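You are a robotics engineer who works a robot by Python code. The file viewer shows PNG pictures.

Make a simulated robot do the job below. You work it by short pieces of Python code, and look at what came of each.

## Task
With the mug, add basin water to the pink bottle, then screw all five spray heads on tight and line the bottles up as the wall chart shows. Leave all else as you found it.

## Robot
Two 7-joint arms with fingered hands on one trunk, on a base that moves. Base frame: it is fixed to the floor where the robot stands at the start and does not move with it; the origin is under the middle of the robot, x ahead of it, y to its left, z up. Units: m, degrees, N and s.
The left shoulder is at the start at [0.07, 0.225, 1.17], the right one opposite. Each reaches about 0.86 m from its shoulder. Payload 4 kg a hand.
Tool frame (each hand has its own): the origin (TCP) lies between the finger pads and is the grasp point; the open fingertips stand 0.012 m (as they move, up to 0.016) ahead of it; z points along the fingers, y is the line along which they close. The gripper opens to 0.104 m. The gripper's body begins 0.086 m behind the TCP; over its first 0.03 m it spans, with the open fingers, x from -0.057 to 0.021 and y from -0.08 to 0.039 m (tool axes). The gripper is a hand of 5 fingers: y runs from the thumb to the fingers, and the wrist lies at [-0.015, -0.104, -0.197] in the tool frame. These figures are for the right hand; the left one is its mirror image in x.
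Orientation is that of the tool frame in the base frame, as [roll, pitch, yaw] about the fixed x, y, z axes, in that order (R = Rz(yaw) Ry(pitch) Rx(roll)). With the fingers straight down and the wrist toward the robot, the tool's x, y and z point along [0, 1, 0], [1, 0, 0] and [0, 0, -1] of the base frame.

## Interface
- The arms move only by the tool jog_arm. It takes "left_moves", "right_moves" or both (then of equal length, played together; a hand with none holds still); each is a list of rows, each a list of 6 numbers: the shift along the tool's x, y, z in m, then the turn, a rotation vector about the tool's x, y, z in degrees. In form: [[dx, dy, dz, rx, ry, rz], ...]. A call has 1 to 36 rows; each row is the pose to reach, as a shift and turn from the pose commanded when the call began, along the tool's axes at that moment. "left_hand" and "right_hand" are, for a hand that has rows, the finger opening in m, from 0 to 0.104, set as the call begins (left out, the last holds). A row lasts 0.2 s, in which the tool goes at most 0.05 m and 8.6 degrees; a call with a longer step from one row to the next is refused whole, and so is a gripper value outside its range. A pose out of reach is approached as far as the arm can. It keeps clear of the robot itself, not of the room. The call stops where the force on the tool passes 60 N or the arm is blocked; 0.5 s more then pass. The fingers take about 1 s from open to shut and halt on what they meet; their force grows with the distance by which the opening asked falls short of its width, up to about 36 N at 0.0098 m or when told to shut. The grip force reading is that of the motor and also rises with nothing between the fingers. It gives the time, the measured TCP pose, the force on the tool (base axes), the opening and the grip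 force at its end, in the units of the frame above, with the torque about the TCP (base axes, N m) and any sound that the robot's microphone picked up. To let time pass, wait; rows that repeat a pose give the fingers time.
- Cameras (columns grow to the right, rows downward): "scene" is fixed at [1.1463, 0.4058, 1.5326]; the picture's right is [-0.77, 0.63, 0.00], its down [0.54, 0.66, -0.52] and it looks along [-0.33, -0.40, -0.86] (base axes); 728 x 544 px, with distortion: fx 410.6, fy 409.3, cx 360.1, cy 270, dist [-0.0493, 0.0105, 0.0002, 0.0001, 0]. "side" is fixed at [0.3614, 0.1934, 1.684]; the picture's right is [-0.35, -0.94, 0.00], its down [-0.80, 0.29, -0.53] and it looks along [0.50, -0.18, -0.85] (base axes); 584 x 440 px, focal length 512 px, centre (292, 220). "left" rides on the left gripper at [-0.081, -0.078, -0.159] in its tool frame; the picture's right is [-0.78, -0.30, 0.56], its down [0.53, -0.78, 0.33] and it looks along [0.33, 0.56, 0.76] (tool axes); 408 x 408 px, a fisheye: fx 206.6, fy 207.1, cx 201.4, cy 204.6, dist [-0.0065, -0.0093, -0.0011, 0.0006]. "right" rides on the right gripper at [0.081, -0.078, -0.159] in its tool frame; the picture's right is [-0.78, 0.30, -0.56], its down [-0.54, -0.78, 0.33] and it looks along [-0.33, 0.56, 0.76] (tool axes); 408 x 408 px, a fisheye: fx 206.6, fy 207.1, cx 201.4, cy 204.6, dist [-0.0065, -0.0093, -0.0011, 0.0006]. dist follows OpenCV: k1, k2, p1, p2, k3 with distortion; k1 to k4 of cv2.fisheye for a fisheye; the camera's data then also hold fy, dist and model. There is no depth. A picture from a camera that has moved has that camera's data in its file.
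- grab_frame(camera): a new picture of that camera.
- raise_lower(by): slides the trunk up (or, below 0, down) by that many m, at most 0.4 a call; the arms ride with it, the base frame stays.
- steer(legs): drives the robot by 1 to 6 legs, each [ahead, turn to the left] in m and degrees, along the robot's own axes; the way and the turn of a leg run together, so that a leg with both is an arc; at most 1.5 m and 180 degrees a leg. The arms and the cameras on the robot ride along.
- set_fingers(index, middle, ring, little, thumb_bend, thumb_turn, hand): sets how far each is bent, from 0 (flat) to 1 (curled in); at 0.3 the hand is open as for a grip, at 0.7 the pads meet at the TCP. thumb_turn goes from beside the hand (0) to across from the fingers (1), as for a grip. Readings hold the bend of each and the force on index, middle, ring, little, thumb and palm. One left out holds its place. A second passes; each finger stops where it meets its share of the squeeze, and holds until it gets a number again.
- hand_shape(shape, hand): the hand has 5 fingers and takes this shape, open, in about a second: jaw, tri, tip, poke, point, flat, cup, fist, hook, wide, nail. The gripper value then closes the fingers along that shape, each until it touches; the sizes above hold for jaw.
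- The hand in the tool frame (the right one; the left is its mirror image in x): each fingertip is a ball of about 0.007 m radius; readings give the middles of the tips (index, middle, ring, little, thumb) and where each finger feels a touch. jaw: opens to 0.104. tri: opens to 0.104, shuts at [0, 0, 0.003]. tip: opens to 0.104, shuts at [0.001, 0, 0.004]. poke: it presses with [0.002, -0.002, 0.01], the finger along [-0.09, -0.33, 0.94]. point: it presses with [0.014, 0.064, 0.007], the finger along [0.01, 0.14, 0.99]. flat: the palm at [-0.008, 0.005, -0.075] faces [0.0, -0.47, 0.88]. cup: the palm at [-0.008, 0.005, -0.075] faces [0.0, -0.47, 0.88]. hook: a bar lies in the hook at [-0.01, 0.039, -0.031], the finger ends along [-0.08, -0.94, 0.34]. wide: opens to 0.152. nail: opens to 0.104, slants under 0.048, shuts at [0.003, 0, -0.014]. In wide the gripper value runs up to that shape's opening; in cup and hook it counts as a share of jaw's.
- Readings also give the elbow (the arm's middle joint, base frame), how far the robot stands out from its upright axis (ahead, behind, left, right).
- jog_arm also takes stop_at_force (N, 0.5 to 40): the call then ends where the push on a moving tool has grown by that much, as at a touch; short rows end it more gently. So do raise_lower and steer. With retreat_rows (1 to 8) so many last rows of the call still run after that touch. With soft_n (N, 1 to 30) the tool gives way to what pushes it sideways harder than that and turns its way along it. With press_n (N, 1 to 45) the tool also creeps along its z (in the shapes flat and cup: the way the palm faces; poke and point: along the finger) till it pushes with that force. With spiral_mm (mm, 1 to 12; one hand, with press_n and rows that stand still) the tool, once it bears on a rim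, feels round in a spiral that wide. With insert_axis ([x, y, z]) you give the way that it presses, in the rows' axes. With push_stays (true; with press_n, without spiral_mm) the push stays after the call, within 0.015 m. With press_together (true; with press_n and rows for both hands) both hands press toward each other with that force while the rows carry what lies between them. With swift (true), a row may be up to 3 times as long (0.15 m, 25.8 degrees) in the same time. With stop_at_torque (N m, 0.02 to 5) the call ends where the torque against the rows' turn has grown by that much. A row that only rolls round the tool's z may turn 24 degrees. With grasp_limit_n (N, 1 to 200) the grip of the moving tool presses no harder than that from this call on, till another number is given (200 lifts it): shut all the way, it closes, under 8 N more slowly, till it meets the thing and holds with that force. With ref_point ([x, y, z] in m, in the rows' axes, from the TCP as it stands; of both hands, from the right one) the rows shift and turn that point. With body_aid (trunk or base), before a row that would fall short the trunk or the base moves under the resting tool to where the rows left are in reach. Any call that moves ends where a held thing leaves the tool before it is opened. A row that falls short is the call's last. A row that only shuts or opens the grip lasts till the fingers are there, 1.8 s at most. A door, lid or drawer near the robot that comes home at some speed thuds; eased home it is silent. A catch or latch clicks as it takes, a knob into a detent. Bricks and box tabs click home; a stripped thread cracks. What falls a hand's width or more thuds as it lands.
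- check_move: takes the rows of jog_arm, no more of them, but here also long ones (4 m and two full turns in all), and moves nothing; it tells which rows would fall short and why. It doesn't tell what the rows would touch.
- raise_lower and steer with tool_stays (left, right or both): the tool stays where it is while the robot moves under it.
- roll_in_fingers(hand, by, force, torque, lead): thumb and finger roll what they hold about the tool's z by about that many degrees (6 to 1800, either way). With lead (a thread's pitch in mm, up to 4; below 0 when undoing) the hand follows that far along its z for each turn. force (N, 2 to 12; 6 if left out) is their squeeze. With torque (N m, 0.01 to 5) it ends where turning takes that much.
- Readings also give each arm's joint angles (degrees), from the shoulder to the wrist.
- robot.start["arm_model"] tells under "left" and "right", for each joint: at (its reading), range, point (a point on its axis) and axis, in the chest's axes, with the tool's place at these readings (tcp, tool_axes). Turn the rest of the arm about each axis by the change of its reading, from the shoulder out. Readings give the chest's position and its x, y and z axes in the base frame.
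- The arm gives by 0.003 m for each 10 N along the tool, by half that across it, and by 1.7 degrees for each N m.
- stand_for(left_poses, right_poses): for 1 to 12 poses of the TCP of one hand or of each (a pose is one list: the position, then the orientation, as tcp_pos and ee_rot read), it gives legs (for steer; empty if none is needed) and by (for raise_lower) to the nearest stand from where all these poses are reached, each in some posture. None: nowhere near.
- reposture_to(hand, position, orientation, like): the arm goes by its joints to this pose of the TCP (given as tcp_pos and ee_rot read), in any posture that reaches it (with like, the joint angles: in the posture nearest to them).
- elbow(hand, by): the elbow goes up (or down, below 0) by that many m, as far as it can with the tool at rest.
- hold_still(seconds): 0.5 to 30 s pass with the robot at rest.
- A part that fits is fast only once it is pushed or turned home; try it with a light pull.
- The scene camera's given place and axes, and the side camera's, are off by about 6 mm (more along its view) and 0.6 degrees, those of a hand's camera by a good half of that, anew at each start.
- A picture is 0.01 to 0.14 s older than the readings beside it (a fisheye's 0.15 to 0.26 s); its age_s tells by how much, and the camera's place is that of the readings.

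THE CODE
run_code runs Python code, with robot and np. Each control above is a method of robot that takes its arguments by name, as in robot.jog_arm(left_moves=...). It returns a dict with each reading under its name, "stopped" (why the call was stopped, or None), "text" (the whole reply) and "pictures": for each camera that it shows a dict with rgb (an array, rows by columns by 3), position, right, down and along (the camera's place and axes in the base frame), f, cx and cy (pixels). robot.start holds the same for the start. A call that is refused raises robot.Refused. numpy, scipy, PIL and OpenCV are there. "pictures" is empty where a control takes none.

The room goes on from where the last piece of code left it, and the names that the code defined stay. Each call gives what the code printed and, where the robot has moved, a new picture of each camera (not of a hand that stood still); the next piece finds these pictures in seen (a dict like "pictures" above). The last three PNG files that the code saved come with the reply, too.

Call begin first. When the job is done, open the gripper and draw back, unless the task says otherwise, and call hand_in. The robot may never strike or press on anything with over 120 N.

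Request:
begin()

```text
The code runs in /workdir/runs/start0.
t: 0.0
left_tcp_pos: [0.3173, 0.3078, 0.5999]
left_ee_rot: [180.0, -0.1, 90.1]
left_force: [0.0, -0.3, 0.4]
left_moment: [0.01, 0.0, 0.01]
left_gripper_width: 0.1038
left_finger_force: 0.1
left_shape: jaw
left_bend: [0.3, 0.3, 0.3, 0.3, 0.3, 0.97]
left_finger forces: [0.0, 0.0, 0.0, 0.1, 0.0, 0.1]
left_fingertips: [[-0.0062, 0.0582, 0.0034], [0.0107, 0.0597, 0.0034], [0.0282, 0.0599, 0.0005], [0.0435, 0.0573, -0.0191], [-0.0003, -0.0594, 0.0017]]
left_joint angles: [-32.8, 23.9, -1.3, 107.6, 11.5, -36.7, 13.8]
left_elbow: [-0.0744, 0.358, 0.9024]
right_tcp_pos: [0.6054, -0.0826, 0.7529]
right_ee_rot: [179.9, -0.1, 90.0]
right_force: [-1.4, 0.3, 0.0]
right_moment: [-0.02, -0.02, -0.03]
right_gripper_width: 0.1036
right_finger_force: 0.0
right_shape: jaw
right_bend: [0.3, 0.3, 0.3, 0.3, 0.3, 0.97]
right_finger forces: [0.0, 0.0, 0.1, 0.0, 0.0, 0.0]
right_fingertips: [[0.0065, 0.0582, 0.0033], [-0.0114, 0.0589, 0.0036], [-0.0285, 0.0593, -0.0001], [-0.0425, 0.0562, -0.0185], [0.0002, -0.0593, 0.0018]]
right_joint angles: [39.9, 19.2, -54.6, 84.8, 14.2, -71.1, 51.1]
right_elbow: [0.2808, -0.3152, 0.934]
trunk travel left (down, up): [-0.665, 0.275]
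robot x, y, heading: [-0.0006, -0.001, -0.0]
stands out: [0.681, 0.27, 0.425, 0.397]
chest position: [-0.0009, -0.0004, 1.1708]
chest axes: [[1.0, 0.0, -0.0001], [0.0, 1.0, -0.0001], [0.0001, 0.0001, 1.0]]
at 0 s; pictures: scene, right, left, side
```

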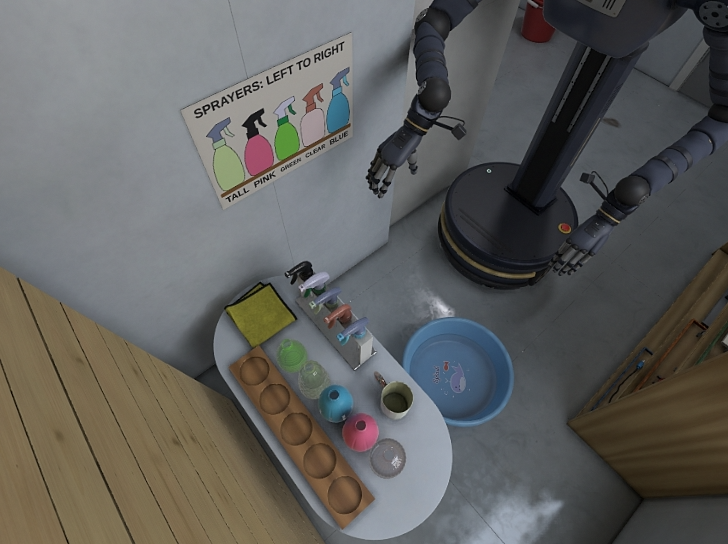

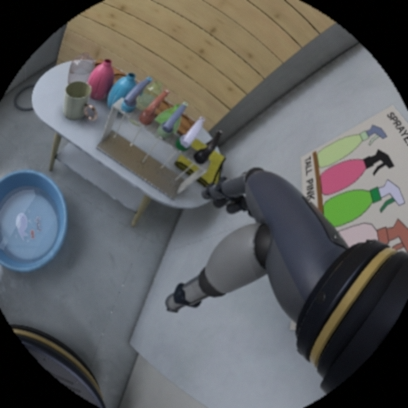

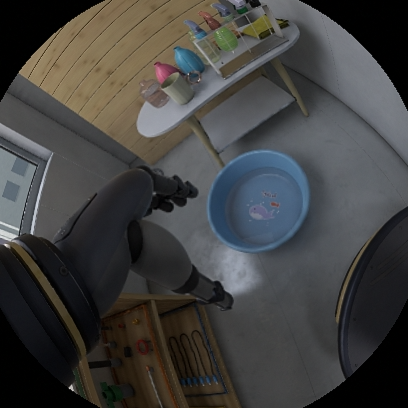

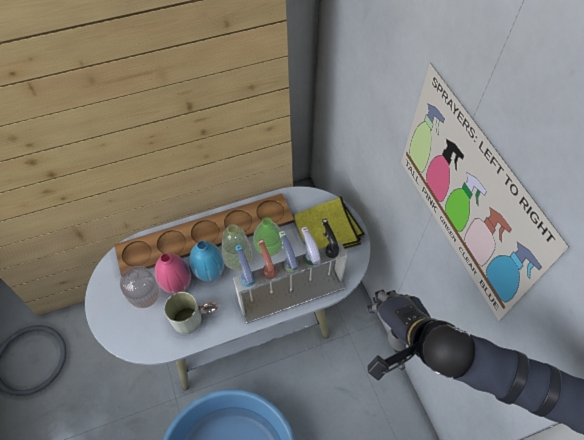

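```python
import os, json
print(os.getcwd(), os.listdir('.'))
s=robot.start
for k,v in s.items():
    if k not in('pictures','text'): print(k, v)
for c,p in s['pictures'].items():
    print(c,{k:(v if k!='rgb' else v.shape) for k,v in p.items()})
from PIL import Image
import cv2
def crop(p,box,sc,name):
    im=Image.fromarray(p['rgb'] if isinstance(p,dict) else p).crop(box)
    im=im.resize((int(im.width*sc),int(im.height*sc)),Image.LANCZOS); im.save(name); return im
P=s['pictures']
crop(P['scene'],(170,20,380,220),5,'a.png')
crop(P['scene'],(200,240,530,544),3.5,'b.png')
crop(P['side'],(70,170,390,400),4,'c.png')
```

```text
/workdir/runs/start0 ['now.json', '.link', '.new', '.mark', '.shown', 'printed.txt', 'pics']
stopped None
t 0.0
left_tcp_pos [0.3173, 0.3078, 0.5999]
left_ee_rot [180.0, -0.1, 90.1]
left_force [0.0, -0.3, 0.4]
left_moment [0.01, 0.0, 0.01]
left_gripper_width 0.1038
left_finger_force 0.1
left_shape jaw
left_bend [0.3, 0.3, 0.3, 0.3, 0.3, 0.97]
left_finger forces [0.0, 0.0, 0.0, 0.1, 0.0, 0.1]
left_fingertips [[-0.0062, 0.0582, 0.0034], [0.0107, 0.0597, 0.0034], [0.0282, 0.0599, 0.0005], [0.0435, 0.0573, -0.0191], [-0.0003, -0.0594, 0.0017]]
left_joint angles [-32.8, 23.9, -1.3, 107.6, 11.5, -36.7, 13.8]
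left_elbow [-0.0744, 0.358, 0.9024]
right_tcp_pos [0.6054, -0.0826, 0.7529]
right_ee_rot [179.9, -0.1, 90.0]
right_force [-1.4, 0.3, 0.0]
right_moment [-0.02, -0.02, -0.03]
right_gripper_width 0.1036
right_finger_force 0.0
right_shape jaw
right_bend [0.3, 0.3, 0.3, 0.3, 0.3, 0.97]
right_finger forces [0.0, 0.0, 0.1, 0.0, 0.0, 0.0]
right_fingertips [[0.0065, 0.0582, 0.0033], [-0.0114, 0.0589, 0.0036], [-0.0285, 0.0593, -0.0001], [-0.0425, 0.0562, -0.0185], [0.0002, -0.0593, 0.0018]]
right_joint angles [39.9, 19.2, -54.6, 84.8, 14.2, -71.1, 51.1]
right_elbow [0.2808, -0.3152, 0.934]
trunk travel left (down, up) [-0.665, 0.275]
robot x, y, heading [-0.0006, -0.001, -0.0]
stands out [0.681, 0.27, 0.425, 0.397]
chest position [-0.0009, -0.0004, 1.1708]
chest axes [[1.0, 0.0, -0.0001], [0.0, 1.0, -0.0001], [0.0001, 0.0001, 1.0]]
arm_model {'left': {'at': [-32.79, 23.92, -1.31, 107.58, 11.46, -36.67, 13.78], 'range': [[-66.0, 170.0], [-23.0, 147.0], [-147.0, 147.0], [2.0, 144.0], [-164.0, 164.0], [-115.0, 115.0], [-172.0, 172.0]], 'point': [[0.0699, 0.1549, 0.0001], [0.0699, 0.2249, 0.0001], [0.0209, 0.2651, -0.076], [-0.0767, 0.3583, -0.2645], [0.0127, 0.3518, -0.3114], [0.2121, 0.3218, -0.3728], [0.2452, 0.3218, -0.4167]], 'axis': [[0.0, -1.0, -0.0001], [0.8407, 0.0, -0.5415], [0.4949, -0.4056, 0.7685], [-0.2387, -0.9138, -0.3286], [-0.946, 0.1423, 0.2914], [-0.1903, -0.9712, -0.1434], [-0.6019, 0.0, 0.7985]], 'slides': [False, False, False, False, False, False, False], 'tcp': [0.3166, 0.3068, -0.57], 'tool_axes': [[0.0001, 1.0, 0.0001], [1.0, -0.0001, 0.0002], [0.0002, 0.0001, -1.0]]}, 'right': {'at': [39.86, 19.25, -54.64, 84.83, 14.16, -71.15, 51.15], 'range': [[-66.0, 170.0], [-23.0, 147.0], [-147.0, 147.0], [2.0, 144.0], [-164.0, 164.0], [-115.0, 115.0], [-172.0, 172.0]],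 'point': [[0.0699, -0.1551, 0.0001], [0.0699, -0.2251, 0.0001], [0.1298, -0.2577, -0.0717], [0.2819, -0.3184, -0.2358], [0.3592, -0.2533, -0.2407], [0.5001, -0.0979, -0.2199], [0.5332, -0.0979, -0.2638]], 'axis': [[0.0, -1.0, -0.0001], [-0.7675, 0.0, -0.641], [0.6052, -0.3296, -0.7247], [0.5037, -0.5464, 0.6691], [0.6685, 0.7371, 0.0988], [0.6222, -0.6271, 0.4687], [0.6016, -0.0001, -0.7988]], 'slides': [False, False, False, False, False, False, False], 'tcp': [0.6045, -0.0829, -0.4172], 'tool_axes': [[-0.0002, 1.0, -0.0003], [1.0, 0.0002, -0.0003], [-0.0003, -0.0003, -1.0]]}}
scene {'position': array([1.1463, 0.4058, 1.5326]), 'right': array([-0.7732,  0.6342,  0.    ]), 'down': array([ 0.543 ,  0.662 , -0.5166]), 'along': array([-0.3276, -0.3994, -0.8562]), 'f': 410.6, 'cx': 360.1, 'cy': 270.0, 'fy': 409.3, 'dist': array([-0.0493,  0.0105,  0.0002,  0.0001,  0.    ]), 'model': 'radial', 'age_s': 0.044, 'rgb': (544, 728, 3)}
right {'position': array([ 5.267e-01, -9.000e-04,  9.109e-01]), 'right': array([ 0.2971, -0.776 ,  0.5564]), 'down': array([-0.7769, -0.5352, -0.3317]), 'along': array([ 0.5552, -0.3337, -0.7619]), 'f': 206.6, 'cx': 201.4, 'cy': 204.6, 'fy': 207.1, 'dist': array([-0.0065, -0.0093, -0.0011,  0.0006]), 'model': 'fisheye', 'age_s': 0.169, 'rgb': (408, 408, 3)}
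left {'position': array([0.2387, 0.2256, 0.7593]), 'right': array([-0.2961, -0.7761, -0.5566]), 'down': array([-0.7768,  0.5349, -0.3326]), 'along': array([ 0.5558,  0.3339, -0.7613]), 'f': 206.6, 'cx': 201.4, 'cy': 204.6, 'fy': 207.1, 'dist': array([-0.0065, -0.0093, -0.0011,  0.0006]), 'model': 'fisheye', 'age_s': 0.204, 'rgb': (408, 408, 3)}
side {'position': array([0.3614, 0.1934, 1.684 ]), 'right': array([-0.3451, -0.9386,  0.    ]), 'down': array([-0.7962,  0.2927, -0.5296]), 'along': array([ 0.497 , -0.1827, -0.8483]), 'f': 512.5, 'cx': 292.0, 'cy': 220.0, 'age_s': 0.036, 'rgb': (440, 584, 3)}
at 0 s; pictures: a.png, b.png, c.png
```

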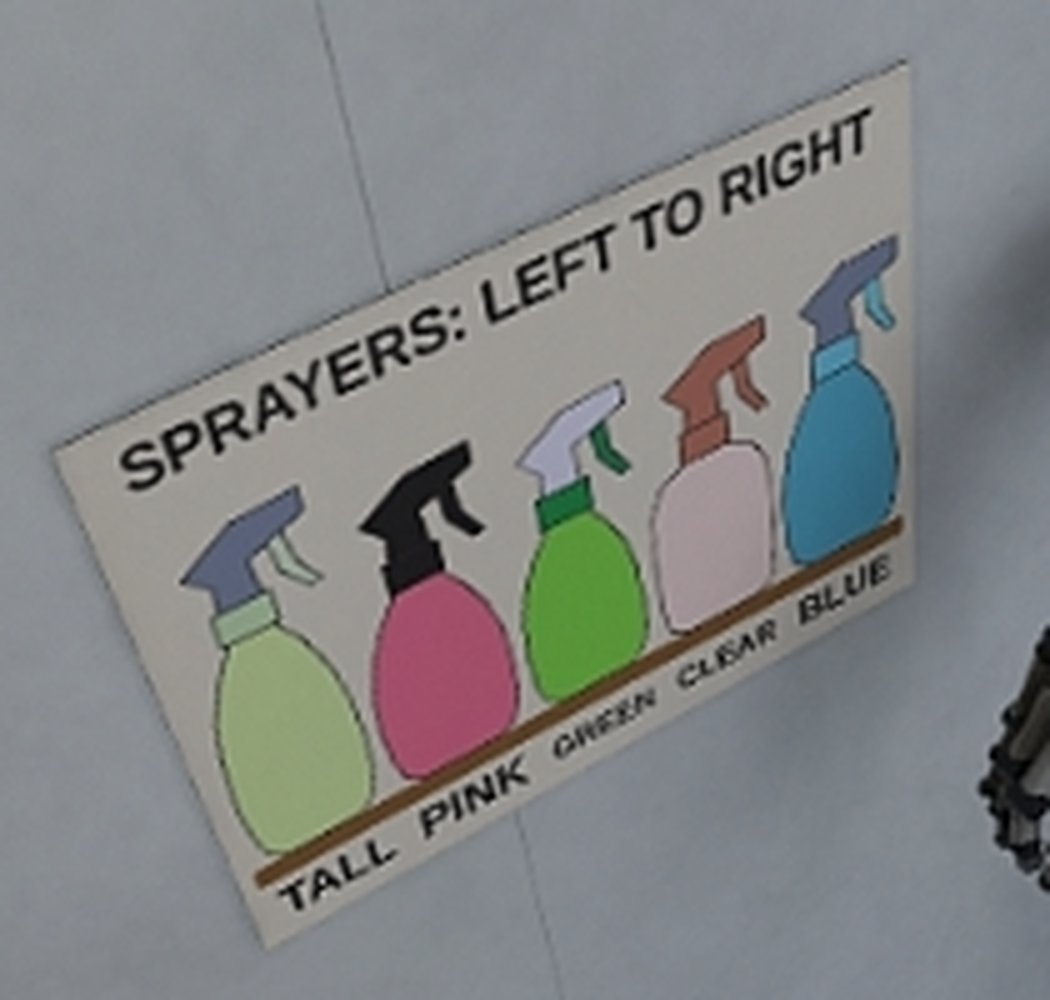

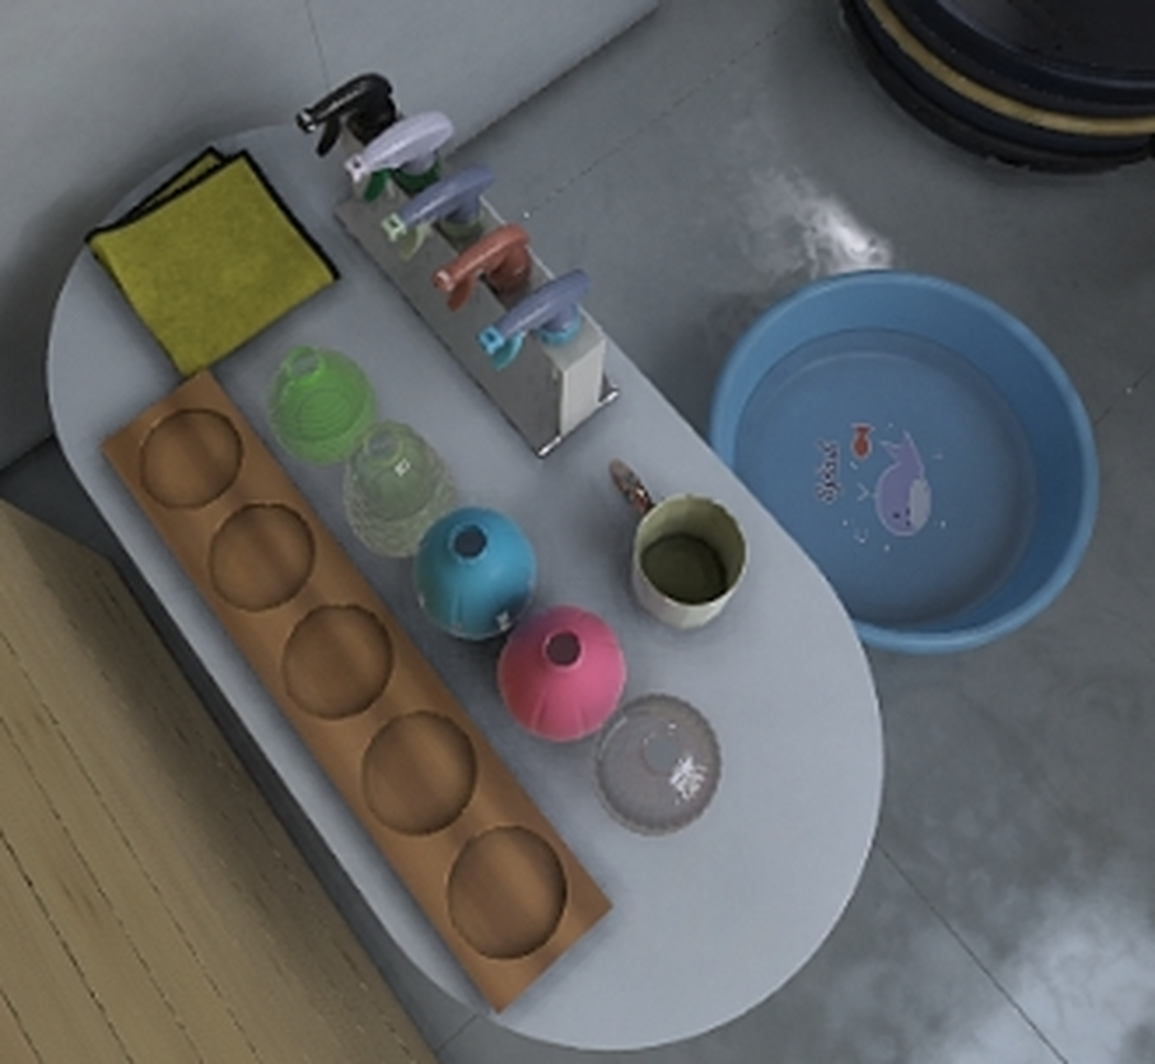

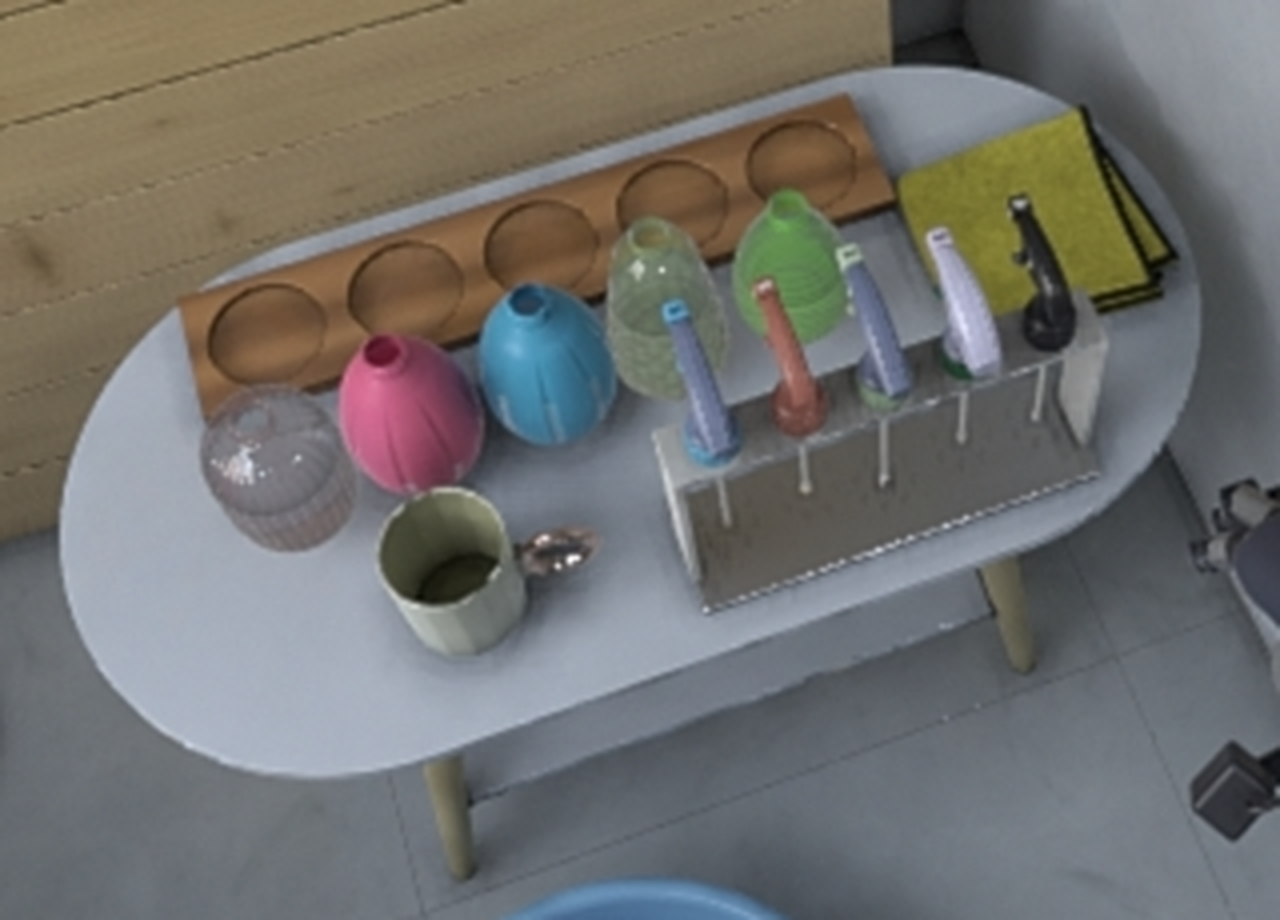

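```python
from scipy.spatial.transform import Rotation as Rot
from PIL import ImageDraw
np.set_printoptions(precision=4,suppress=True,linewidth=160)
def camR(p): return np.array([p['right'],p['down'],p['along']],float).T
def K(p): return np.array([[p['f'],0,p['cx']],[0,p.get('fy',p['f']),p['cy']],[0,0,1.]])
def ray(p,uv):
    uv=np.array(uv,float).reshape(1,1,2)
    m=p.get('model')
    if m=='fisheye':
        x=(uv[0,0,0]-p['cx'])/p['f']; y=(uv[0,0,1]-p['cy'])/p['fy']
        td=np.hypot(x,y); k=p['dist']; th=td
        for _ in range(20):
            th=td/(1+k[0]*th**2+k[1]*th**4+k[2]*th**6+k[3]*th**8)
        d=np.array([np.sin(th)*x/max(td,1e-9),np.sin(th)*y/max(td,1e-9),np.cos(th)])
    else:
        D=np.array(p.get('dist',np.zeros(5)),float) if m else np.zeros(5)
        n=cv2.undistortPoints(uv,K(p),D)[0,0]
        d=np.array([n[0],n[1],1.]); d/=np.linalg.norm(d)
    return np.array(p['position'],float), camR(p)@d
def proj(p,X):
    X=np.atleast_2d(np.array(X,float))
    c=(X-np.array(p['position']))@camR(p)
    m=p.get('model')
    if m=='fisheye':
        r=np.hypot(c[:,0],c[:,1]); th=np.arctan2(r,c[:,2]); k=p['dist']
        td=th*(1+k[0]*th**2+k[1]*th**4+k[2]*th**6+k[3]*th**8)
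        u=np.stack([p['f']*td*c[:,0]/np.maximum(r,1e-9)+p['cx'],p['fy']*td*c[:,1]/np.maximum(r,1e-9)+p['cy']],1)
    else:
        D=np.array(p.get('dist',np.zeros(5)),float) if m else np.zeros(5)
        u=cv2.projectPoints(c,np.zeros(3),np.zeros(3),K(p),D)[0][:,0]
    return u if len(u)>1 else u[0]
def tri(*obs):
    A=np.zeros((3,3));b=np.zeros(3);rs=[]
    for p,uv in obs:
        o,d=ray(p,uv); M=np.eye(3)-np.outer(d,d);A+=M;b+=M@o;rs.append((o,d))
    X=np.linalg.solve(A,b)
    return X,[round(float(np.linalg.norm(np.cross(X-o,d))),4) for o,d in rs]
def onz(p,uv,z):
    o,d=ray(p,uv); return o+d*(z-o[2])/d[2]
S0=P['scene'];D0=P['side']
sb=lambda x,y:(200+x/3.5-.5,240+y/3.5-.5)
sc=lambda x,y:(70+x/4-.5,170+y/4-.5)
pts={'pink mouth':((563,648),(381,350)),'blue mouth':((470,543),(527,299)),'green mouth':((302,362),(787,205)),'tall mouth':((385,445),(648,235)),'clear mouth':((661,751),(253,425)),
'mug rim':((691,549),(440,545)),'board L far':((498,1012),(180,301)),'board R far':((103,443),(848,95)),'board R near':((206,371),(896,200)),
'blue nozzle':((490,338),(675,310)),'red noz':((442,279),(764,289)),'tall noz':((392,225),(849,256)),'white noz':((355,168),(938,237)),'black noz':((306,120),(1019,205)),
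'rack base near L':((616,394),(706,610)),'cloth c':((88,240),(1083,108)),
'hole1':((507,892),(267,335)),'hole2':((419,773),(405,290)),'hole3':((337,662),(541,247)),'hole4':((262,556),(672,207)),'hole5':((191,458),(802,166))}
for k,(a,b) in pts.items(): print(k,*tri((S0,sb(*a)),(D0,sc(*b))))
```

```text
pink mouth [1.0315 0.2769 0.5576] [0.0078, 0.0078]
blue mouth [1.0367 0.1836 0.5557] [0.0069, 0.0069]
green mouth [1.0504 0.0051 0.5519] [0.0088, 0.0088]
tall mouth [1.0432 0.0997 0.577 ] [0.0074, 0.0074]
clear mouth [1.0206 0.3639 0.5346] [0.0085, 0.0085]
mug rim [0.9141 0.2762 0.5115] [0.0082, 0.0082]
board L far [1.1973 0.4115 0.4239] [0.008, 0.008]
board R far [ 1.1989 -0.0875  0.4326] [0.009, 0.009]
board R near [ 1.1034 -0.0903  0.4262] [0.0087, 0.0087]
blue nozzle [0.9525 0.104  0.636 ] [0.0076, 0.0076]
red noz [0.9505 0.0494 0.6329] [0.0087, 0.0087]
tall noz [ 0.9533 -0.0046  0.6352] [0.0085, 0.0085]
white noz [ 0.9473 -0.0584  0.6352] [0.0079, 0.0079]
black noz [ 0.9519 -0.1127  0.6354] [0.0085, 0.0085]
rack base near L [0.856  0.1319 0.4157] [0.0085, 0.0085]
cloth c [ 1.119  -0.2421  0.4473] [0.0088, 0.0088]
hole1 [1.1482 0.3591 0.4258] [0.0079, 0.0079]
hole2 [1.1494 0.2607 0.4285] [0.008, 0.008]
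hole3 [1.1508 0.1621 0.4285] [0.0078, 0.0078]
hole4 [1.1504 0.0642 0.4305] [0.0086, 0.0086]
hole5 [ 1.1516 -0.0348  0.4307] [0.0084, 0.0084]
at 0 s; pictures: none, as the robot has not moved
```

```python
def ortho(p,z,xr,yr,res,name=None,grid=0.1):
    xs=np.arange(xr[1],xr[0],-res); ys=np.arange(yr[1],yr[0],-res)
    X,Y=np.meshgrid(xs,ys,indexing='ij')
    W=np.stack([X.ravel(),Y.ravel(),np.full(X.size,z)],1)
    c=(W-np.array(p['position']))@camR(p)
    u=proj(p,W).astype(np.float32)
    bad=c[:,2]<0.05
    if p.get('model')!='fisheye': bad|=np.hypot(c[:,0],c[:,1])>1.5*c[:,2]
    u[bad]=-10
    im=cv2.remap(p['rgb'],u[:,0].reshape(X.shape),u[:,1].reshape(X.shape),cv2.INTER_CUBIC)
    im=Image.fromarray(im); d=ImageDraw.Draw(im)
    if grid:
        for x in np.arange(np.ceil(xr[0]/grid)*grid,xr[1],grid):
            r=(xr[1]-x)/res; d.line([(0,r),(im.width,r)],fill=(255,255,0),width=1); d.text((2,r),'%.2f'%x,fill=(255,0,0))
        for y in np.arange(np.ceil(yr[0]/grid)*grid,yr[1],grid):
            r=(yr[1]-y)/res; d.line([(r,0),(r,im.height)],fill=(255,255,0),width=1); d.text((r+2,2),'%.2f'%y,fill=(255,0,0))
    if name: im.save(name)
    return im
ortho(S0,0,(-0.8,1.6),(-0.8,1.6),0.0025,'a.png',0.2)
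ortho(P['left'],0,(-0.8,1.6),(-0.8,1.6),0.0025,'b.png',0.2)
ortho(S0,0.42,(0.7,1.3),(-0.4,0.65),0.001,'c.png',0.1)
```

```text
at 0 s; pictures: a.png, b.png, c.png
```

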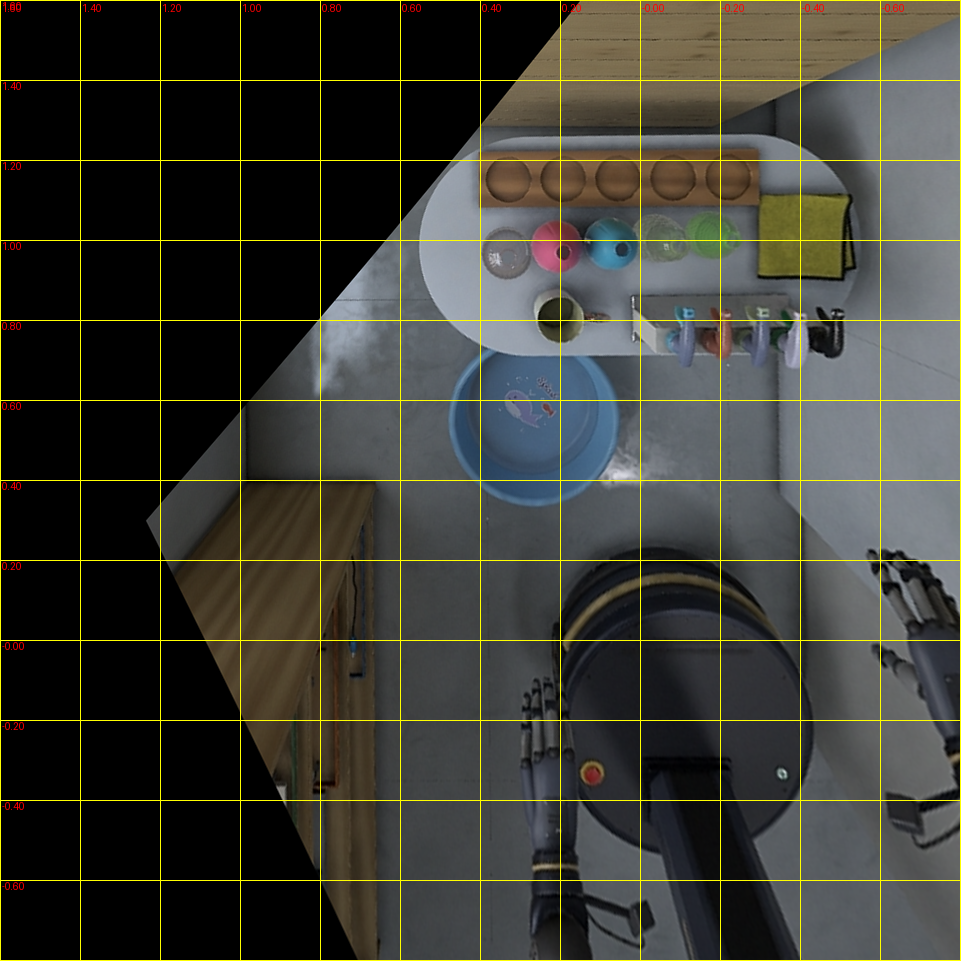

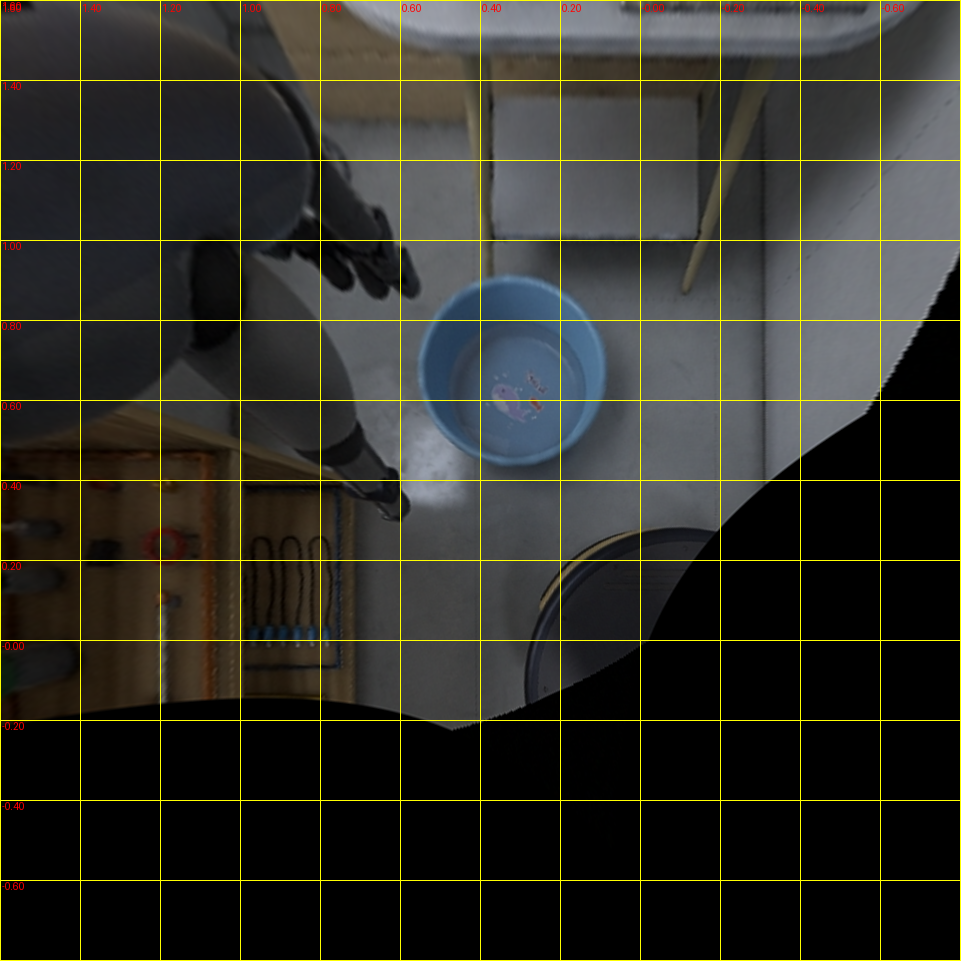

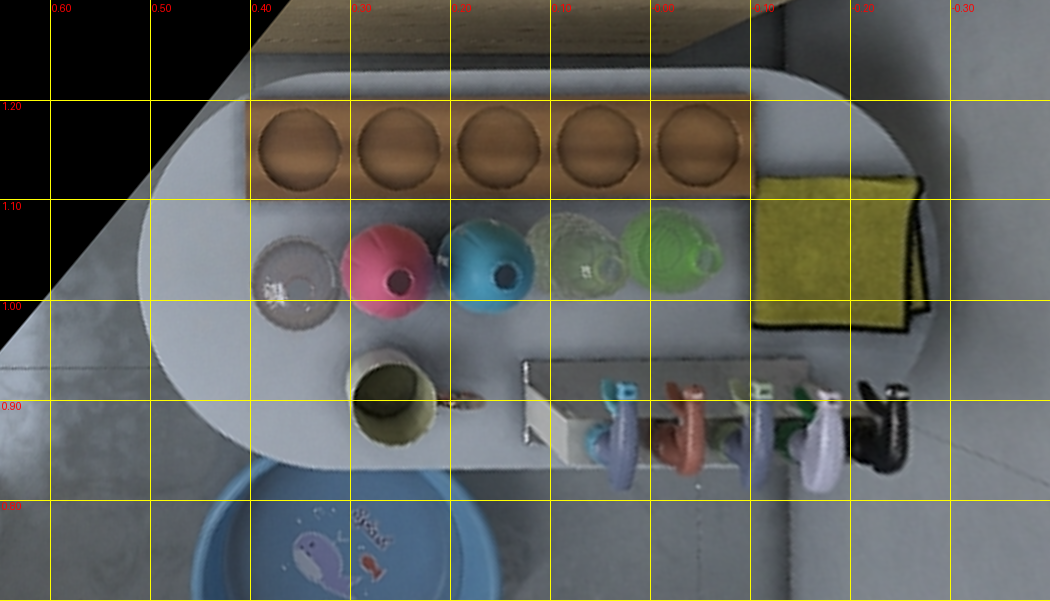

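```python
for k,(a,b) in {'chartTL':((180.3,110),(431,64)),'chartTR':((351.3,32),(568.5,246)),'chartBL':((223.3,209.5),(401.5,161)),'chartBR':((352.5,136),(499,319))}.items(): print(k,*tri((S0,a),(D0,b)))
crop(P['left'],(180,120,340,280),6,'a.png')
crop(P['scene'],(390,140,600,440),4,'b.png')
AM=robot.start['arm_model']
def fk(hand,q,full=False):
    m=AM[hand]; T=np.eye(4); pts=[]
    for i in range(7):
        a=np.array(m['axis'][i]);a=a/np.linalg.norm(a);p=np.array(m['point'][i])
        pts.append((T@np.r_[p,1])[:3])
        R=Rot.from_rotvec(a*np.radians(q[i]-m['at'][i])).as_matrix()
        M=np.eye(4);M[:3,:3]=R;M[:3,3]=p-R@p; T=T@M
    E=np.eye(4);E[:3,:3]=np.array(m['tool_axes']).T;E[:3,3]=m['tcp']
    return (T@E,np.array(pts)) if full else T@E
for h in ('left','right'):
    T,pp=fk(h,[0,0,0,0,0,0,0],True); print(h,T,pp)
r=robot.check_move(right_moves=[[0.1,0,0,0,0,0]]); print(r)
import inspect
print([x for x in dir(robot) if not x.startswith('_')])
```

```text
chartTL [ 0.9897 -0.321   1.0236] [0.0074, 0.0074]
chartTR [ 0.5685 -0.3218  1.0264] [0.0073, 0.0073]
chartBL [ 0.991  -0.3191  0.7287] [0.0064, 0.0064]
chartBR [ 0.5697 -0.3224  0.7283] [0.0074, 0.0074]
left [[-0.0002  0.7987 -0.6017  0.0347]
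 [ 1.      0.0003  0.0001  0.21  ]
 [ 0.0002 -0.6017 -0.7987 -0.8602]
 [ 0.      0.      0.      1.    ]] [[ 0.0699  0.1549  0.0001]
 [ 0.0699  0.2249  0.0001]
 [ 0.0699  0.225  -0.0989]
 [ 0.09    0.2249 -0.3299]
 [ 0.0699  0.2249 -0.4291]
 [ 0.07    0.225  -0.6398]
 [ 0.07    0.225  -0.6948]]
right [[-0.0002  0.7988 -0.6016  0.0347]
 [ 1.      0.0003 -0.0001 -0.21  ]
 [ 0.0001 -0.6016 -0.7988 -0.8603]
 [ 0.      0.      0.      1.    ]] [[ 0.0699 -0.1551  0.0001]
 [ 0.0699 -0.2251  0.0001]
 [ 0.0699 -0.225  -0.0989]
 [ 0.0899 -0.225  -0.3299]
 [ 0.0699 -0.2251 -0.4291]
 [ 0.0699 -0.225  -0.6399]
 [ 0.07   -0.225  -0.6949]]
{'stopped': None, 'text': 'every row is in reach\nright fingertips at the last pose, as now bent (base frame): [[0.663, 0.023, 0.75], [0.664, 0.006, 0.749], [0.664, -0.011, 0.753], [0.662, -0.026, 0.772], [0.546, 0.017, 0.751]]', 'every row is in reach': '', 'right fingertips at the last pose, as now bent (base frame)': [[0.663, 0.023, 0.75], [0.664, 0.006, 0.749], [0.664, -0.011, 0.753], [0.662, -0.026, 0.772], [0.546, 0.017, 0.751]], 'pictures': {}}
['Refused', 'start']
at 0 s; pictures: scene, side, a.png, b.png
```

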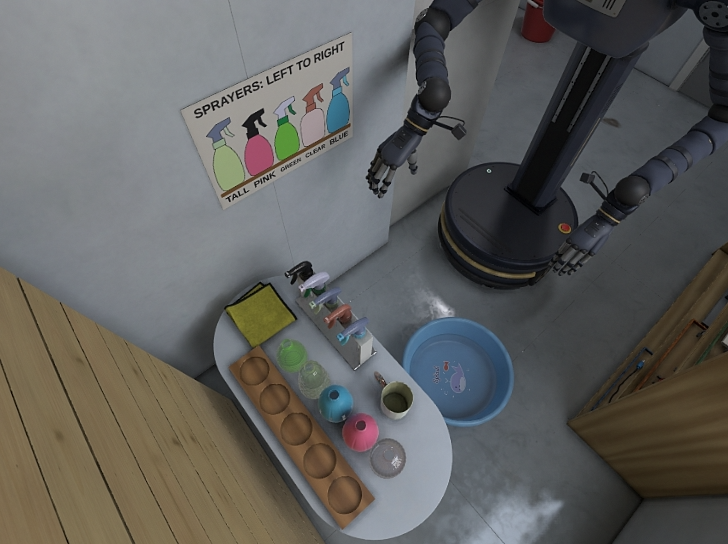

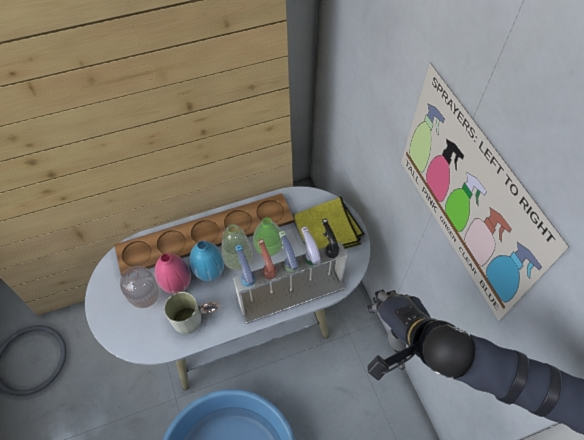

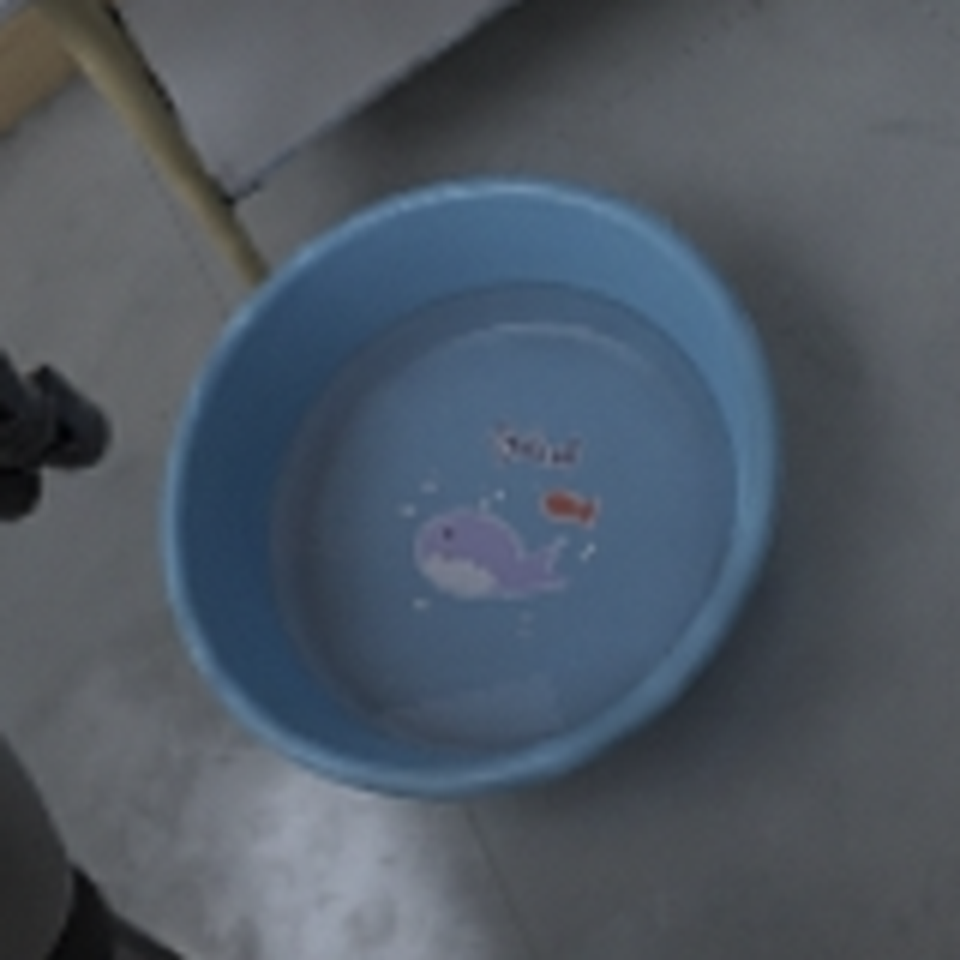

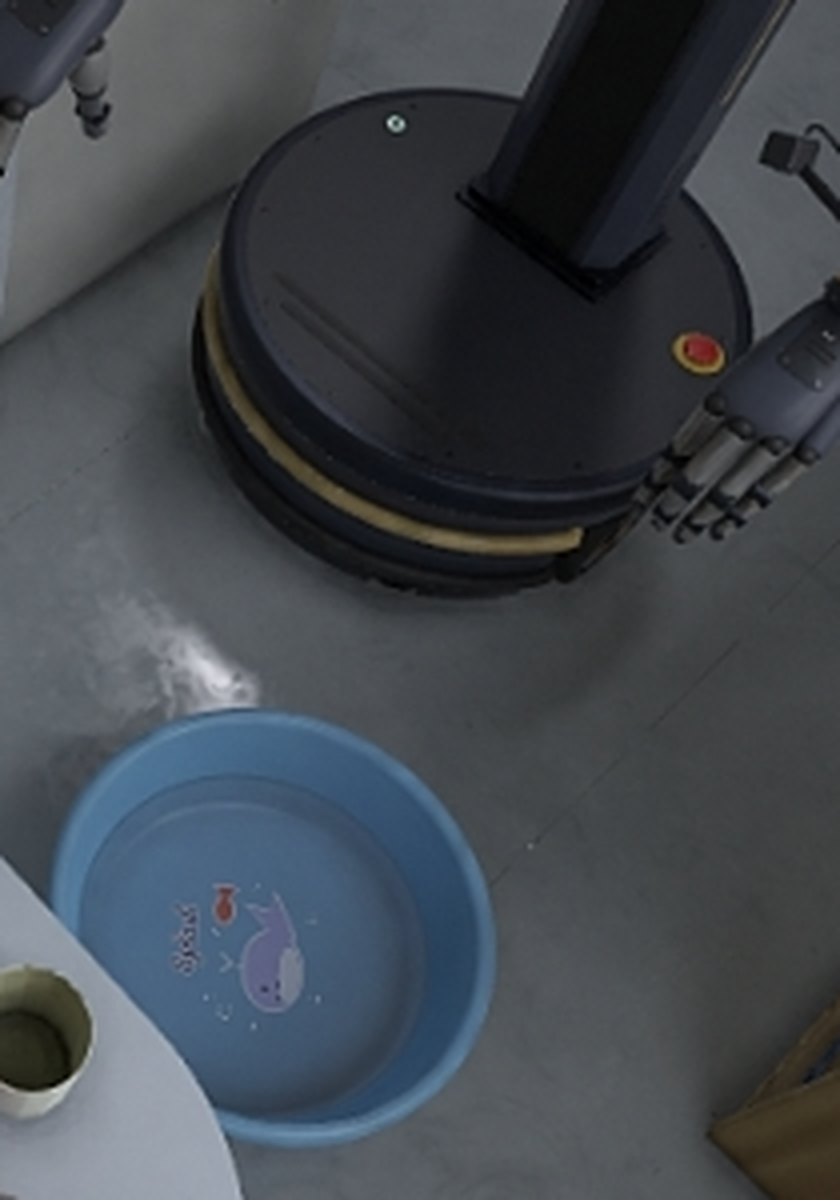

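```python
from scipy.optimize import least_squares
def fitcircle(obs,x0):
    def f(x):
        out=[]
        for p,uvs in obs:
            for uv in uvs:
                X=onz(p,uv,x[2]); out.append(np.hypot(X[0]-x[0],X[1]-x[1])-x[3])
        return out
    r=least_squares(f,x0); return r.x, np.abs(r.fun).max()
la=lambda x,y:(180+x/6-.5,120+y/6-.5); s2=lambda x,y:(390+x/4-.5,140+y/4-.5)
L0=P['left']
print('rim',fitcircle([(L0,[la(*a) for a in [(500,176),(779,450),(162,520),(450,798),(300,245),(690,250),(720,635),(230,722)]]),(S0,[s2(*a) for a in [(250,708),(495,950),(52,890),(300,1146),(420,780),(110,765),(440,1090)]])],[.6,.3,.14,.19]))
print('water',fitcircle([(L0,[la(*a) for a in [(520,282),(400,305),(650,330),(735,470),(270,520),(300,400),(330,680)]]),(S0,[s2(*a) for a in [(240,775),(130,815),(78,910),(360,828),(428,970),(380,1075),(280,1115)]])],[.6,.3,.06,.16]))
print('whale eye',tri((L0,la(447,535)),(S0,s2(266,990))), 'fish',tri((L0,la(567,507)),(S0,s2(225,905))))
print('base top',fitcircle([(S0,[s2(*a) for a in [(420,90),(240,200),(222,260),(300,410),(450,490),(600,505),(745,280),(690,195)]])],[0,0,.25,.25]))
print('wall corner',onz(S0,(387.5,242),0),onz(S0,(392,225),0),onz(S0,(448,187),0),onz(S0,(468,172),0),'cab',onz(S0,(567.5,423),0))
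```

```text
rim (array([0.5986, 0.292 , 0.1389, 0.1934]), np.float64(0.014946111904490939))
water (array([0.603 , 0.2884, 0.0692, 0.1547]), np.float64(0.018825331838263404))
whale eye (array([0.6136, 0.328 , 0.0261]), [0.0124, 0.0124]) fish (array([0.5848, 0.2482, 0.0232]), [0.0139, 0.0139])
base top (array([1.1463, 0.4058, 1.5326, 0.    ]), np.float64(1.30611161820262e-09))
wall corner [ 0.3689 -0.3455  0.    ] [ 0.2883 -0.4051  0.    ] [-0.0872 -0.4062  0.    ] [-0.2421 -0.4136  0.    ] cab [0.3913 0.6661 0.    ]
at 0 s; pictures: none, as the robot has not moved
```

```python
ST=dict(robot.start); LOG=[]; PICS={}
def upd(r):
    for k,v in r.items():
        if k!='pictures': ST[k]=v
    for c,p in r.get('pictures',{}).items(): PICS[c]=p
    LOG.append({k:v for k,v in r.items() if k not in('pictures',)})
    return r
def pose(h):
    return np.array(ST[h+'_tcp_pos'],float), Rot.from_euler('xyz',ST[h+'_ee_rot'],degrees=True).as_matrix()
def show(h=None):
    for hh in ([h] if h else ['left','right']):
        print(hh,'pos',ST[hh+'_tcp_pos'],'rot',ST[hh+'_ee_rot'],'F',ST[hh+'_force'],'M',ST[hh+'_moment'],'w',ST[hh+'_gripper_width'],'gf',ST[hh+'_finger_force'],'\n   q',ST[hh+'_joint angles'],'elbow',ST[hh+'_elbow'],'ff',ST[hh+'_finger forces'])
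    print('t',ST['t'],'base',ST['robot x, y, heading'],'chest',ST['chest position'],'out',ST['stands out'],'stopped',ST['stopped'])
def mkR(z,y):
    z=np.array(z,float);z/=np.linalg.norm(z);y=np.array(y,float);y=y-z*(y@z);y/=np.linalg.norm(y)
    return np.stack([np.cross(y,z),y,z],1)
def Rax(ax,deg):
    ax={'x':[1,0,0],'y':[0,1,0],'z':[0,0,1]}.get(ax) if isinstance(ax,str) else ax
    ax=np.array(ax,float); return Rot.from_rotvec(ax/np.linalg.norm(ax)*np.radians(deg)).as_matrix()
RD=mkR([0,0,-1],[1,0,0])
def eul(R): return [float(x) for x in Rot.from_matrix(R).as_euler('xyz',degrees=True)]
def torows(h,poses,start=None):
    p0,R0=start or pose(h)
    return [[float(x) for x in np.r_[R0.T@(p-p0),Rot.from_matrix(R0.T@R).as_rotvec(degrees=True)]] for p,R in poses]
def interp(a,b,n,ease=True):
    (p0,R0),(p1,R1)=a,b; rv=Rot.from_matrix(R0.T@R1).as_rotvec()
    ts=np.arange(1,n+1)/n
    if ease: ts=0.5*ts+0.5*(1-np.cos(np.pi*ts))/2
    return [(p0+(p1-p0)*t,R0@Rot.from_rotvec(rv*t).as_matrix()) for t in ts]
def nsteps(a,b,v=0.025,w=5):
    return max(1,int(np.ceil(max(np.linalg.norm(b[0]-a[0])/v,np.degrees(Rot.from_matrix(a[1].T@b[1]).magnitude())/w))))
def play(h,poses,hand=None,**kw):
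    a={h+'_moves':torows(h,poses)}
    if hand is not None: a[h+'_hand']=float(hand)
    r=upd(robot.jog_arm(**a,**kw))
    if r['stopped']: print('STOPPED:',r['stopped'])
    return r
def move(h,p=None,R=None,d=None,v=0.025,w=5,hand=None,**kw):
    a=pose(h); p=a[0] if p is None else np.array(p,float); R=a[1] if R is None else R
    if d is not None: p=p+np.array(d,float)
    ps=interp(a,(p,R),nsteps(a,(p,R),v,w))
    k=int(np.ceil(len(ps)/36)); m=int(np.ceil(len(ps)/k))
    for i in range(0,len(ps),m):
        r=play(h,ps[i:i+m],hand,**kw)
        if r['stopped']: break
    e=pose(h); ep=np.linalg.norm(e[0]-p); er=np.degrees(Rot.from_matrix(e[1].T@R).magnitude())
    if ep>0.004 or er>1.5: print('off by %.4f m %.1f deg'%(ep,er))
    return r
def chk(h,*targets):
    r=robot.check_move(**{h+'_moves':torows(h,[(np.array(p,float),R) for p,R in targets])}); return r['text'].split('\n'+h+' fingertips')[0]
def grab(c):
    r=robot.grab_frame(camera=c); upd(r); return r['pictures'][c]
r=upd(robot.elbow(hand='right',by=-0.1)); print(r['text'])
```

```text
t: 1.4
left_tcp_pos: [0.3174, 0.3078, 0.5998]
left_ee_rot: [180.0, -0.1, 90.1]
left_force: [-0.3, -0.8, 1.1]
left_moment: [0.0, 0.01, 0.01]
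left_gripper_width: 0.1038
left_finger_force: 0.1
left_shape: jaw
left_bend: [0.3, 0.3, 0.3, 0.3, 0.3, 0.97]
left_finger forces: [0.1, 0.0, 0.0, 0.0, 0.1, 0.0]
left_fingertips: [[-0.0062, 0.0582, 0.0034], [0.0107, 0.0597, 0.0034], [0.0282, 0.0599, 0.0005], [0.0435, 0.0573, -0.0191], [-0.0003, -0.0594, 0.0017]]
left_joint angles: [-32.7, 23.9, -1.3, 107.5, 11.5, -36.6, 13.8]
left_elbow: [-0.0762, 0.3557, 0.9046]
right_tcp_pos: [0.6056, -0.0826, 0.7527]
right_ee_rot: [-180.0, -0.1, 90.0]
right_force: [0.4, -0.5, -0.2]
right_moment: [0.0, -0.01, -0.02]
right_gripper_width: 0.1036
right_finger_force: 0.1
right_shape: jaw
right_bend: [0.3, 0.3, 0.3, 0.3, 0.3, 0.97]
right_finger forces: [0.0, 0.0, 0.1, 0.1, 0.0, 0.0]
right_fingertips: [[0.0065, 0.0582, 0.0033], [-0.0114, 0.0589, 0.0036], [-0.0285, 0.0593, -0.0001], [-0.0425, 0.0562, -0.0185], [0.0002, -0.0593, 0.0018]]
right_joint angles: [24.7, 0.7, -23.8, 84.7, -4.4, -73.3, 24.7]
right_elbow: [0.2253, -0.221, 0.8796]
right hand out of reach, approached as far as the arm can: row 1
trunk travel left (down, up): [-0.665, 0.275]
robot x, y, heading: [-0.0006, -0.001, -0.0]
stands out: [0.681, 0.27, 0.424, 0.308]
chest position: [-0.0008, -0.0007, 1.1712]
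chest axes: [[1.0, 0.0, -0.0002], [0.0, 1.0, 0.0002], [0.0002, -0.0002, 1.0]]
at 1 s; pictures: scene, side
```

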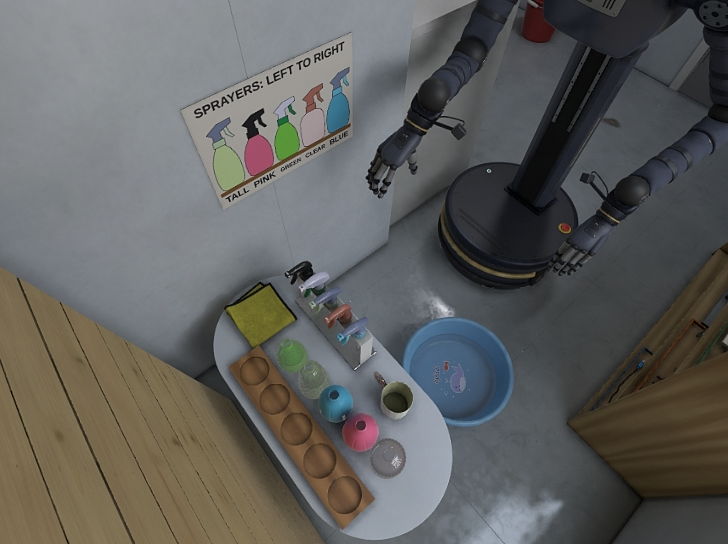

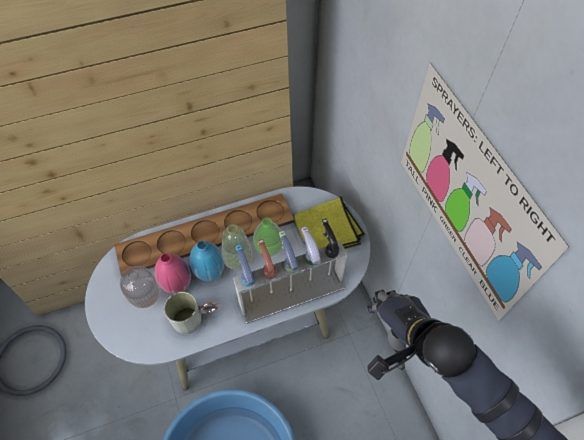

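```python
move('left',[0.5,0.33,0.82],RD)
move('right',[0.58,-0.05,0.82],RD)
show()
r=upd(robot.steer(legs=[[0.19,0],[0,20]])); show()
```

```text
left pos [0.4996, 0.3295, 0.8189] rot [180.0, -0.1, 90.1] F [-0.4, -0.1, 0.5] M [0.01, 0.0, 0.01] w 0.1037 gf 0.1 
   q [5.2, 36.0, -1.9, 115.0, 29.5, -78.4, 16.1] elbow [0.1148, 0.42, 0.9059] ff [0.0, 0.1, 0.0, 0.0, 0.0, 0.0]
right pos [0.5797, -0.0498, 0.8189] rot [179.9, 0.0, 90.0] F [-0.1, 0.1, 0.7] M [0.03, -0.02, -0.04] w 0.1036 gf 0.0 
   q [31.8, 7.0, -37.4, 95.2, 2.3, -86.9, 37.7] elbow [0.2567, -0.2533, 0.8995] ff [0.1, 0.0, 0.0, 0.1, 0.0, 0.0]
t 5.5 base [-0.0006, -0.001, -0.0] chest [-0.0008, -0.0003, 1.1704] out [0.655, 0.27, 0.493, 0.321] stopped None
left pos [0.583, 0.3303, 0.8187] rot [180.0, -0.1, 90.1] F [0.6, 0.3, 0.7] M [0.01, 0.02, -0.03] w 0.1037 gf 0.0 
   q [5.2, 36.0, -1.9, 115.0, 29.5, -78.4, 16.1] elbow [0.1948, 0.4206, 0.9015] ff [0.1, 0.1, 0.0, 0.1, 0.1, 0.0]
right pos [0.6617, -0.0502, 0.8179] rot [179.9, -0.1, 90.0] F [-0.5, 0.9, 0.1] M [-0.02, 0.04, -0.01] w 0.1036 gf 0.0 
   q [31.8, 7.0, -37.3, 95.1, 2.4, -86.8, 37.6] elbow [0.3407, -0.2546, 0.8969] ff [0.1, 0.0, 0.0, 0.0, 0.0, 0.0]
t 10.0 base [0.0844, 0.0009, -0.1] chest [0.0824, -0.0005, 1.1691] out [0.655, 0.27, 0.493, 0.321] stopped stopped in leg 1: the robot was blocked (the scanner: something stands in an arm's way); the commanded pose is now the measured one
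at 10 s; pictures: scene, right, left, side
```

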